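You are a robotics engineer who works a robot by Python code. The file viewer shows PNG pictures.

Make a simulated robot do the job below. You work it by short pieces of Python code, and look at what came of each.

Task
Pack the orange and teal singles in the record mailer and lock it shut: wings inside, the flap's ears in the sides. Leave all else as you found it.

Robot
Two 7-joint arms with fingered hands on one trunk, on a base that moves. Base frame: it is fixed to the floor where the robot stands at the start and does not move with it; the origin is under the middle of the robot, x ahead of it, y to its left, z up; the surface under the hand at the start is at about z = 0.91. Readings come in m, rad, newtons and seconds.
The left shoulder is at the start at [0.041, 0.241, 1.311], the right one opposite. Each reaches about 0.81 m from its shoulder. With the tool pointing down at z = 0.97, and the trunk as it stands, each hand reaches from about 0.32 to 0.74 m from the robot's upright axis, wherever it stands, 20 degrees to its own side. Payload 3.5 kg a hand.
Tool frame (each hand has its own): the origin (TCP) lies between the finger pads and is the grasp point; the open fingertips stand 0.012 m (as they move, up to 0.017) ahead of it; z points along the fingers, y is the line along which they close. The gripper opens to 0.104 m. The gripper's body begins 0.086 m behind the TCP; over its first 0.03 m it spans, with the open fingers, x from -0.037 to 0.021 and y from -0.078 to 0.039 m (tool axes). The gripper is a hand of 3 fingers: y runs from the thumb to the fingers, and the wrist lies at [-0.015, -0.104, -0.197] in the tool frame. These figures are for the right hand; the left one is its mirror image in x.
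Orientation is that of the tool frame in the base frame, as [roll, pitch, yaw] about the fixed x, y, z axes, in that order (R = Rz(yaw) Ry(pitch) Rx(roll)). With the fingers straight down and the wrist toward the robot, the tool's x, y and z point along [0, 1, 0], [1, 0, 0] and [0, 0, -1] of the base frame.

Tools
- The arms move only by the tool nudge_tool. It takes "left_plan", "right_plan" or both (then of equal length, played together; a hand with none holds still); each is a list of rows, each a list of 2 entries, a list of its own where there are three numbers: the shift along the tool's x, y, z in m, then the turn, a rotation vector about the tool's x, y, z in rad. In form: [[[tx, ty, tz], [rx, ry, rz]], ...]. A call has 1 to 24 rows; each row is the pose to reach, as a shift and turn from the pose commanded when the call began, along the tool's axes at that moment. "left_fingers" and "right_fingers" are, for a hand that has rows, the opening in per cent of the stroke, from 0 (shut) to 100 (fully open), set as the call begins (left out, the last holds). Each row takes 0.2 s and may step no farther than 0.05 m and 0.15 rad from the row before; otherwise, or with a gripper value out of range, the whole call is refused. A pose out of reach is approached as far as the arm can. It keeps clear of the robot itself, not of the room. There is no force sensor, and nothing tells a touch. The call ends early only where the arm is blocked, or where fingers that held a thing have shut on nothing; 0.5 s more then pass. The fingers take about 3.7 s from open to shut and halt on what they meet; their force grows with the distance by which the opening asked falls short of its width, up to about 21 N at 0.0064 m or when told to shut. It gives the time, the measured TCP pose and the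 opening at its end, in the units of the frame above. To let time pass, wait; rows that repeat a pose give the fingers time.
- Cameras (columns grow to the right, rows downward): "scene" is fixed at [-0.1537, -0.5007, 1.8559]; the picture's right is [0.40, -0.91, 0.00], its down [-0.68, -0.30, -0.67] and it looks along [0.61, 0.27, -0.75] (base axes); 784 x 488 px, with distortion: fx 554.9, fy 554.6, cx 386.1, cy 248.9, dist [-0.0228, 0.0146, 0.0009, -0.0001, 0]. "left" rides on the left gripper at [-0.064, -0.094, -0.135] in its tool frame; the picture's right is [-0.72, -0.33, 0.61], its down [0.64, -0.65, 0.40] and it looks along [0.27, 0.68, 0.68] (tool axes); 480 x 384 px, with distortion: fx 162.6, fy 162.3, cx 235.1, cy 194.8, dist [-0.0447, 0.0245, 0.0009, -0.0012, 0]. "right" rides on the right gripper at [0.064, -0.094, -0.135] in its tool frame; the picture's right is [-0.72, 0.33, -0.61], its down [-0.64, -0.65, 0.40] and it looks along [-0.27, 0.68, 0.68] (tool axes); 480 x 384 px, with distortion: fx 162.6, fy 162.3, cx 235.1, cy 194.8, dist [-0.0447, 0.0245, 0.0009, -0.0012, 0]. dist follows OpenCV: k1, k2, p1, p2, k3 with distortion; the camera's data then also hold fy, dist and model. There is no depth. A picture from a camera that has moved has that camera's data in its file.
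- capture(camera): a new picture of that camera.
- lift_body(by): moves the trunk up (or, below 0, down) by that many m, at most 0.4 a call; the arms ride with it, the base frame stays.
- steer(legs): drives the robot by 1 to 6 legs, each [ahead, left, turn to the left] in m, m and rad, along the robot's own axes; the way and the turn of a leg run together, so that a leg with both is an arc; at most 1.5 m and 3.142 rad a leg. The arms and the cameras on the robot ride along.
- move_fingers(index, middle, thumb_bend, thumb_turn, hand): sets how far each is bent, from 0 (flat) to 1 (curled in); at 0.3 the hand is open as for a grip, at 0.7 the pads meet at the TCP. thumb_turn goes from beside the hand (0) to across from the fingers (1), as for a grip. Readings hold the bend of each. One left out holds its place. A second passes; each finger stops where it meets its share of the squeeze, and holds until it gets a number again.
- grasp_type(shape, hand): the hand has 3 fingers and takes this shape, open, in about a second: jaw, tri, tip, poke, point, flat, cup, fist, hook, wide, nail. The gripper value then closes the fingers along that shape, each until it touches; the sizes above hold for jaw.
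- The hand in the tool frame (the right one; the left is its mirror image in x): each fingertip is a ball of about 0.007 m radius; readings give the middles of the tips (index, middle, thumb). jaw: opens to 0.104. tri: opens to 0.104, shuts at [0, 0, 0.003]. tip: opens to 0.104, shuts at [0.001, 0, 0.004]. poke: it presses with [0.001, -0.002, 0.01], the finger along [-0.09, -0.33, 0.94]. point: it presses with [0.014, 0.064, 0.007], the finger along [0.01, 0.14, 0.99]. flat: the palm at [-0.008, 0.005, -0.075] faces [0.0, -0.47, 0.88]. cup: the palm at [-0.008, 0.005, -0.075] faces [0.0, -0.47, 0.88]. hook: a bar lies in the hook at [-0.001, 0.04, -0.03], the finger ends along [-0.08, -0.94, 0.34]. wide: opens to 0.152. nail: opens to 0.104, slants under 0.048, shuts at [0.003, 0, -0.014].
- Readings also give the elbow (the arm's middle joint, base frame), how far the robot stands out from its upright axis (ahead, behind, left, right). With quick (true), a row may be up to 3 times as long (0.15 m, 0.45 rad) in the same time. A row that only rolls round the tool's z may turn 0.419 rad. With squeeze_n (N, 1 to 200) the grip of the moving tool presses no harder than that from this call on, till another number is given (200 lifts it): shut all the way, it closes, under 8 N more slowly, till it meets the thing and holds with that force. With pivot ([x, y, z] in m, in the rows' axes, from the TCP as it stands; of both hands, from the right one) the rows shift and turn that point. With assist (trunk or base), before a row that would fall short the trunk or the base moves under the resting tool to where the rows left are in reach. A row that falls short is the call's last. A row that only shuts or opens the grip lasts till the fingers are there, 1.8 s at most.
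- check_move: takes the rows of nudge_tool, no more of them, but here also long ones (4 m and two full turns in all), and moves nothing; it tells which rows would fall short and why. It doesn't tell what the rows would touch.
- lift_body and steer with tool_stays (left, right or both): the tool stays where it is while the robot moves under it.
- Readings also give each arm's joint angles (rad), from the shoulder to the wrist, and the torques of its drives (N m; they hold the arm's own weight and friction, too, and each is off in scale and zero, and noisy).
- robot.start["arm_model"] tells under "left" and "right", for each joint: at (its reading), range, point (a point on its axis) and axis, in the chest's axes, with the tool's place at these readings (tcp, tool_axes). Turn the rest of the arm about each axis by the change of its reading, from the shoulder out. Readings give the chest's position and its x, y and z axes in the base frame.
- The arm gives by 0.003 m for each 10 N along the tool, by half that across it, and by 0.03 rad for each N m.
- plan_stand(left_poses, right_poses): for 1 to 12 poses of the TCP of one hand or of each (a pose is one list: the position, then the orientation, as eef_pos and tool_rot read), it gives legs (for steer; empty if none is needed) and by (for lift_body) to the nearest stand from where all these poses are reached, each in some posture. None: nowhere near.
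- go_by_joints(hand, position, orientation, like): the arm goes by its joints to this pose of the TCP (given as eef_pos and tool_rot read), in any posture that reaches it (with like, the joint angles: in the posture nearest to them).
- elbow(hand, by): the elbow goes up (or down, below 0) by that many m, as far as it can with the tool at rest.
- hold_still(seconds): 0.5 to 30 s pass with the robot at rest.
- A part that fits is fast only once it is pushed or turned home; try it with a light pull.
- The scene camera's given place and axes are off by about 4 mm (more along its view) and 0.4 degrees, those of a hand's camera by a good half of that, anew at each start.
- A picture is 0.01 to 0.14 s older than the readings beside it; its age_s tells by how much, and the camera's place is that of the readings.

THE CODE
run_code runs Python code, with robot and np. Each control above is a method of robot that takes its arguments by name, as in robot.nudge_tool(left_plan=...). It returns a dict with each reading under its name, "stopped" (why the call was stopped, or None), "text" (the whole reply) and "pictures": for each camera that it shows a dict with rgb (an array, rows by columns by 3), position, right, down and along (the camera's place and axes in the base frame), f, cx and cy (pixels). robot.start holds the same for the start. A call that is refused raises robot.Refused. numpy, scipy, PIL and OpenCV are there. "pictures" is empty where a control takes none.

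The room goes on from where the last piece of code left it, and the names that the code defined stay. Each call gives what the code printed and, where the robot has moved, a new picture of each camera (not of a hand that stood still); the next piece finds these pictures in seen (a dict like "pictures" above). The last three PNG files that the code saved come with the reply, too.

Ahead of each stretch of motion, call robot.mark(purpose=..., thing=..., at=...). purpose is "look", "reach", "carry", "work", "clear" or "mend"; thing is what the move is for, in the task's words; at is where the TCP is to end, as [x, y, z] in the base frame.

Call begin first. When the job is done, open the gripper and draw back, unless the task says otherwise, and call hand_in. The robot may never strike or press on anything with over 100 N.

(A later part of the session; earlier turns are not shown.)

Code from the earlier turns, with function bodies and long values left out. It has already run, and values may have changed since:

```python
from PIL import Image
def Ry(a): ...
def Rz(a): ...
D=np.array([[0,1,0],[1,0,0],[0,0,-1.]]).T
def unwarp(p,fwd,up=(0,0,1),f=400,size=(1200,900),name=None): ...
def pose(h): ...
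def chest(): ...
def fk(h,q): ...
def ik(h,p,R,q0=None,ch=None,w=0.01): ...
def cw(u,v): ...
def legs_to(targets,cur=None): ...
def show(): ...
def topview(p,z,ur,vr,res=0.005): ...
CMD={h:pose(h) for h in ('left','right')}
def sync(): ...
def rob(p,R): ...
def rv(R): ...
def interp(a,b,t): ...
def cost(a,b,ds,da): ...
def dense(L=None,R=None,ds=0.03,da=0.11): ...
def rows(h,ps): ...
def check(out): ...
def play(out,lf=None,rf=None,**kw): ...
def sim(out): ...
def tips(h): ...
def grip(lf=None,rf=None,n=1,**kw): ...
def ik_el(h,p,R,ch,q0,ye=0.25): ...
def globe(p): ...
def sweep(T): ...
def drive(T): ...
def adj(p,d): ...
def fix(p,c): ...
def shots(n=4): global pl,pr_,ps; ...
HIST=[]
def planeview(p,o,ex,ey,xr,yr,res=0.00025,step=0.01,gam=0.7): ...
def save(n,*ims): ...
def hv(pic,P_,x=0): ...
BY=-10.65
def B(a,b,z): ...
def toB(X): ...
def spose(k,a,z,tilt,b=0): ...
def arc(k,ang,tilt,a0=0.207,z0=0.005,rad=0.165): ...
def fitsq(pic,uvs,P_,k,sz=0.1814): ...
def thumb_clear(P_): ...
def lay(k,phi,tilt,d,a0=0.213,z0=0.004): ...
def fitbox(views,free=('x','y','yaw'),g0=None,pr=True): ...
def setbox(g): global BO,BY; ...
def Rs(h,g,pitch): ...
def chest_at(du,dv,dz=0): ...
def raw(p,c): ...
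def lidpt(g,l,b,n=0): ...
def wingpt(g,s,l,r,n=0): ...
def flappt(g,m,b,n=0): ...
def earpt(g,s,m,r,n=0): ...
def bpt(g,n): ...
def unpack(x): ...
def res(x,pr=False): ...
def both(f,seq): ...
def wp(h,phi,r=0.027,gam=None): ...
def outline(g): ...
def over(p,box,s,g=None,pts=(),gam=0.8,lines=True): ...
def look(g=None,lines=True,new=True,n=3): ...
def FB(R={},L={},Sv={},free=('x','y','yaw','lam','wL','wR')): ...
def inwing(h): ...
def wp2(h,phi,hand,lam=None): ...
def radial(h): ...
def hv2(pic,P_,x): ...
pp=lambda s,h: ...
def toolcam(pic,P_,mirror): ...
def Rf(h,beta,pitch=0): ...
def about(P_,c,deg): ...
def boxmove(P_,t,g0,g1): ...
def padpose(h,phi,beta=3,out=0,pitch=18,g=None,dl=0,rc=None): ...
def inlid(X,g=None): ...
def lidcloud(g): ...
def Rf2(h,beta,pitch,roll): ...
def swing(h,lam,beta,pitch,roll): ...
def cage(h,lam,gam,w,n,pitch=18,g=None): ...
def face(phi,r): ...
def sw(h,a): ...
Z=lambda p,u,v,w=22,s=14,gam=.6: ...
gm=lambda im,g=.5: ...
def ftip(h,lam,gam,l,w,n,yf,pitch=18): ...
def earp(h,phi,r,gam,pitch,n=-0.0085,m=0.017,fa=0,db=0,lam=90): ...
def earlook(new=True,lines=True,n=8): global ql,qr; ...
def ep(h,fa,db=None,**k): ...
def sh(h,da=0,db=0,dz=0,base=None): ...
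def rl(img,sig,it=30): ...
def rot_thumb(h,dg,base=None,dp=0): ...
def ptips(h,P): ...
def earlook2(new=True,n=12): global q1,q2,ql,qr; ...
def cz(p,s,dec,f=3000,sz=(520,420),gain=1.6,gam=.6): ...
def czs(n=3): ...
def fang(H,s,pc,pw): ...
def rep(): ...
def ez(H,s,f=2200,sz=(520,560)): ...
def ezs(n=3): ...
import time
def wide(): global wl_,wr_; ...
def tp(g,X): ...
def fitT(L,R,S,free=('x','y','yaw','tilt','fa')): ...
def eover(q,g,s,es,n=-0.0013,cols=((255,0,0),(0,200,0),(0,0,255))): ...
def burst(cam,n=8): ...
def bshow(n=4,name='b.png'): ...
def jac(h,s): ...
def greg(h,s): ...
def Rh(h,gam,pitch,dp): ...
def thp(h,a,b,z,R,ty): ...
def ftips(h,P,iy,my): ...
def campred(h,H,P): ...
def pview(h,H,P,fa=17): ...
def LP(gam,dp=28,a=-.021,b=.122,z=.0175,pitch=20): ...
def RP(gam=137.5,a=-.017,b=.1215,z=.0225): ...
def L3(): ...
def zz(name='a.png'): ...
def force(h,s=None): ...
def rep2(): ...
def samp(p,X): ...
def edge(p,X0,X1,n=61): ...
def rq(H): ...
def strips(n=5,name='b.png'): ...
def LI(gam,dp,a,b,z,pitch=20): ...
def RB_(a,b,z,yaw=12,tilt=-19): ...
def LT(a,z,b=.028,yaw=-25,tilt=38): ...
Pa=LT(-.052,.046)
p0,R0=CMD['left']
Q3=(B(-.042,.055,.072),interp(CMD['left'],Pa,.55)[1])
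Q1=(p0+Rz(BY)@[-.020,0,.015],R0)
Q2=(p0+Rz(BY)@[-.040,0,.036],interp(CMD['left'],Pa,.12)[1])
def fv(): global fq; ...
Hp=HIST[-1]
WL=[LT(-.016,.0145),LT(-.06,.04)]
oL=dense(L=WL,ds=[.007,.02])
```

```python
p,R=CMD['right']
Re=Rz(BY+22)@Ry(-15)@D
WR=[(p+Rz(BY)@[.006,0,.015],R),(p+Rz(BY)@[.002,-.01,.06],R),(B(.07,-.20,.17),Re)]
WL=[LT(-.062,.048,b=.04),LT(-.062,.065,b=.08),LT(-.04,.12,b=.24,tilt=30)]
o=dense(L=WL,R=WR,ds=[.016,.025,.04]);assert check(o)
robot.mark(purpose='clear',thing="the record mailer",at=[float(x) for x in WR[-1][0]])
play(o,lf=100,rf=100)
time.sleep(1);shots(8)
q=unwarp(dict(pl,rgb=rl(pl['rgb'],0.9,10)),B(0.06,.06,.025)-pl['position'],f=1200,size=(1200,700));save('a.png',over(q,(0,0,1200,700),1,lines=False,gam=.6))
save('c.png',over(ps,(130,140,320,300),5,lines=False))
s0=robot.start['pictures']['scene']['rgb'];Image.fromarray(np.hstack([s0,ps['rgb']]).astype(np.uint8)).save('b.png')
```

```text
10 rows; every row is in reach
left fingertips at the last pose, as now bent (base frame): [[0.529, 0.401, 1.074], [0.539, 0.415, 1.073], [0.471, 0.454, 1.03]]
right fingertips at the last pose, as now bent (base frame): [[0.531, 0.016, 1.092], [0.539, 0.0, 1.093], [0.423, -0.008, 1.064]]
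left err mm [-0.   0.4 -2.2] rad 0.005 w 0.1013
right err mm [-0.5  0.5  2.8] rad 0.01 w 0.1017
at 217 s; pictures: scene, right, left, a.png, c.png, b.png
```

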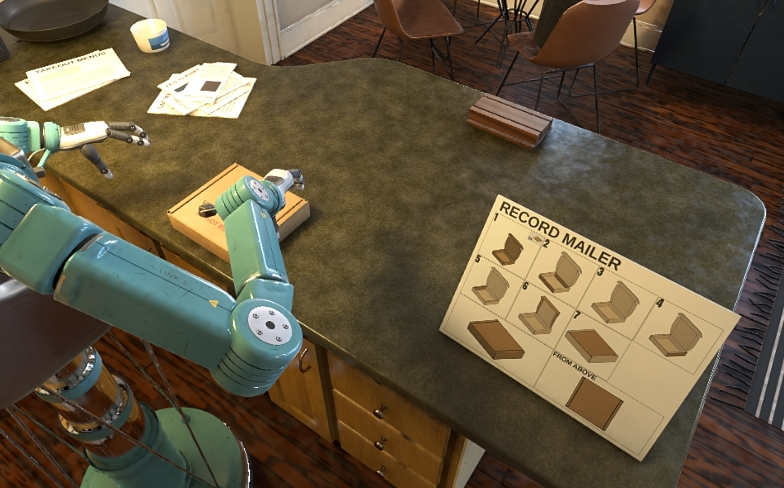

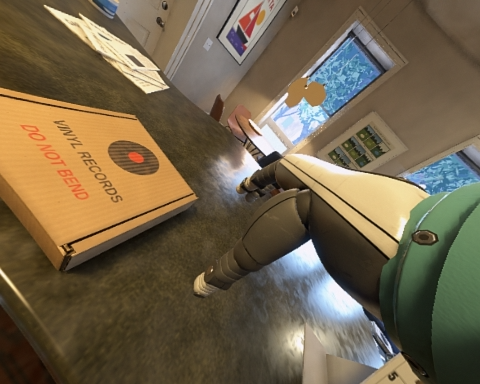

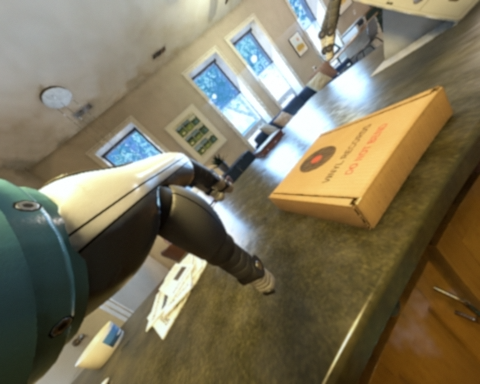

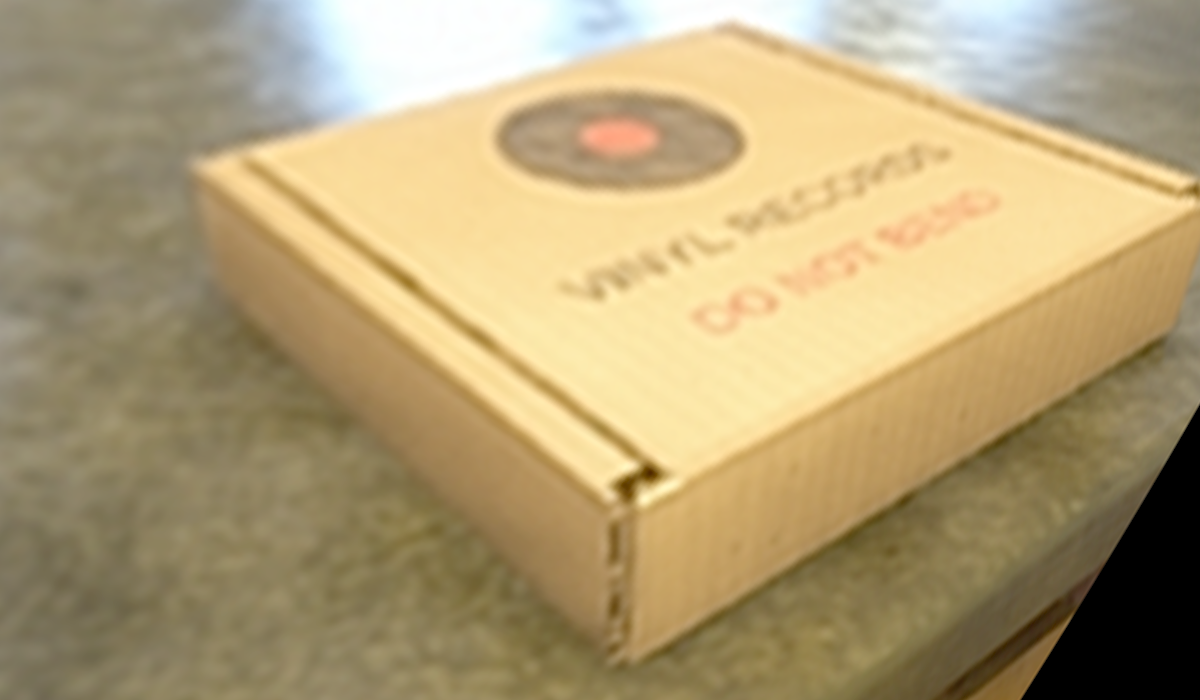

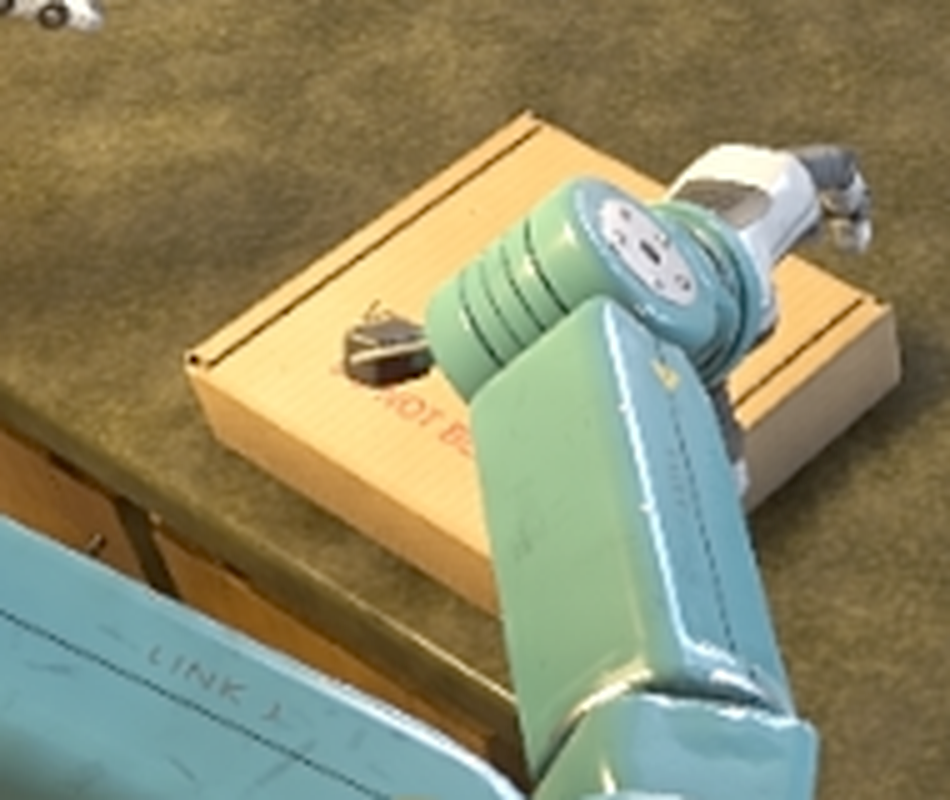

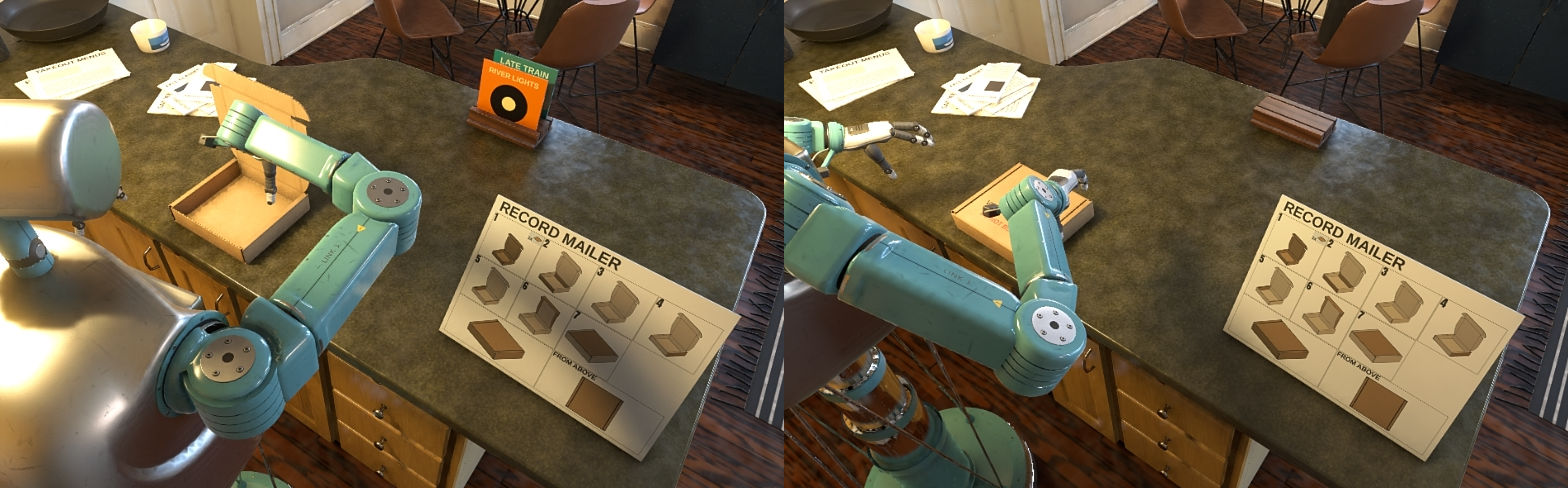

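```python
from PIL import Image
for cam in ["scene","left","right"]:
    r = robot.capture(camera=cam)
    im = Image.fromarray(np.asarray(r["pictures"][cam]["rgb"]).astype("uint8"))
    im = im.resize((im.width*2, im.height*2), Image.LANCZOS)
    im.save(f"/tmp/final_{cam}.png")
print(r["text"][:1500])
```

```text
taken
at 217 s; pictures: final_scene.png, final_left.png, final_right.png
```

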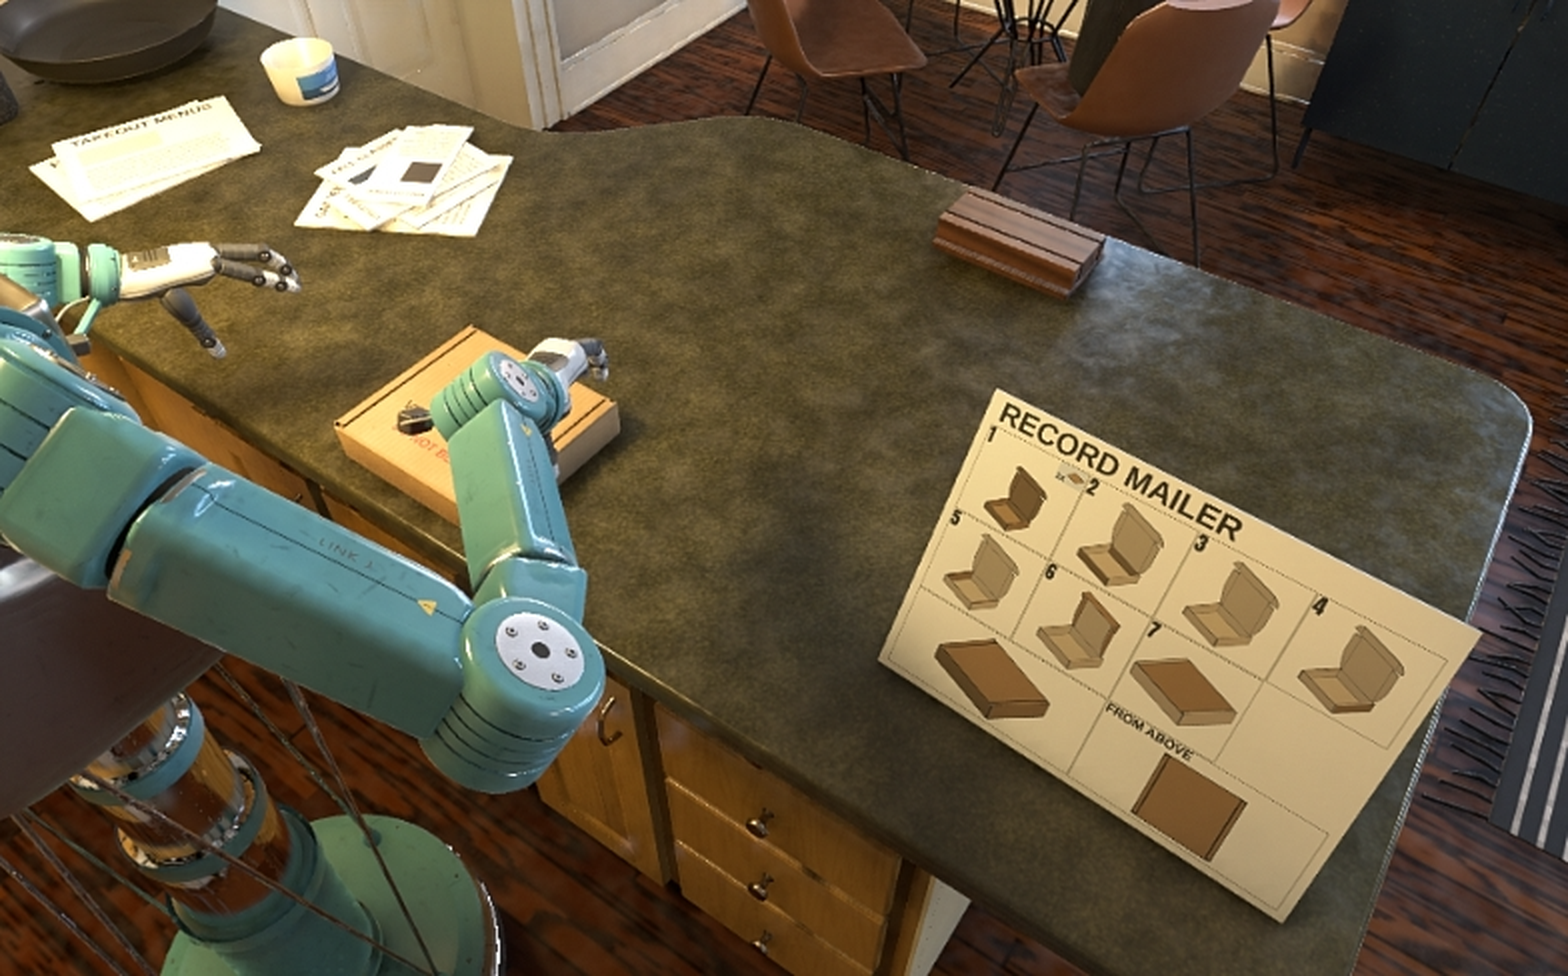

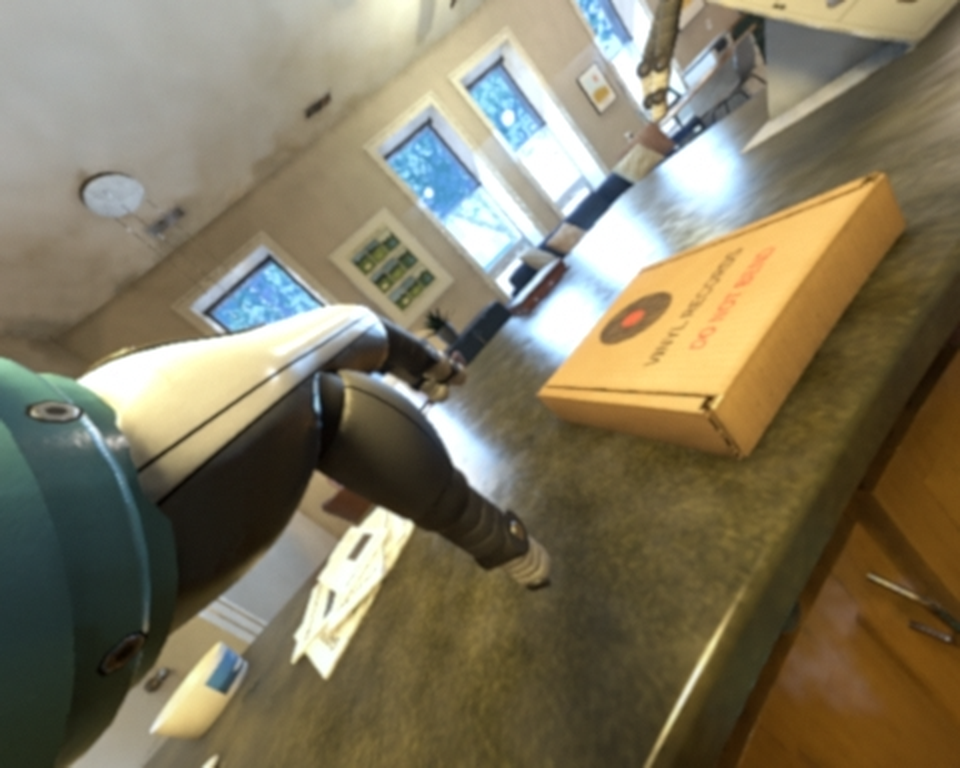

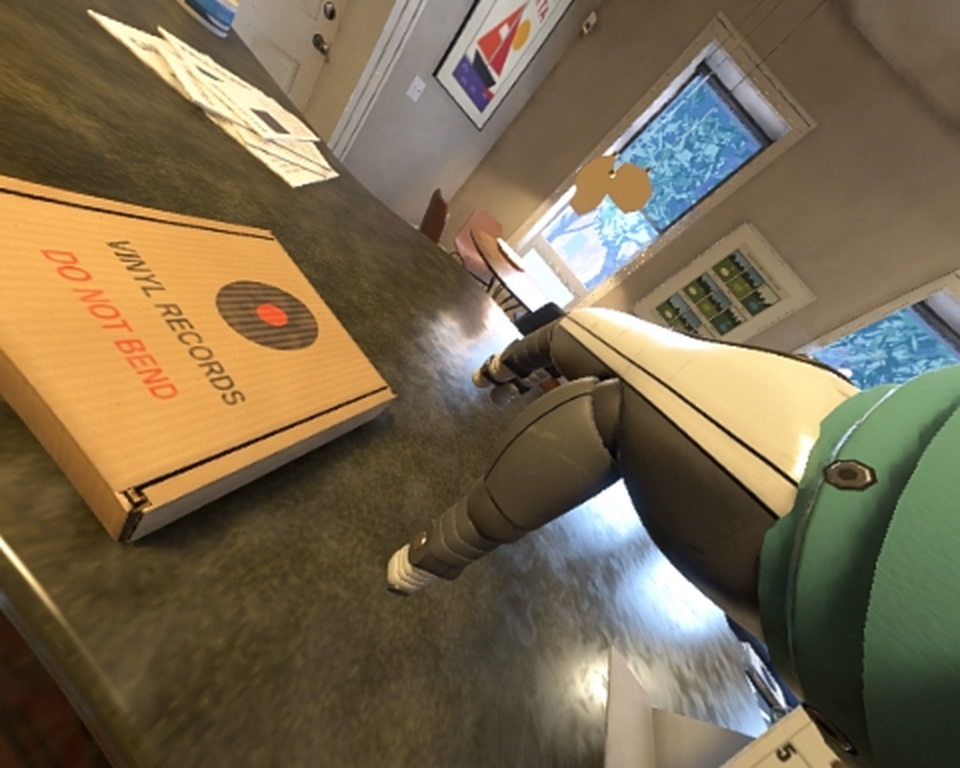

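Request:
hand_in()

```text
Handed in.
```

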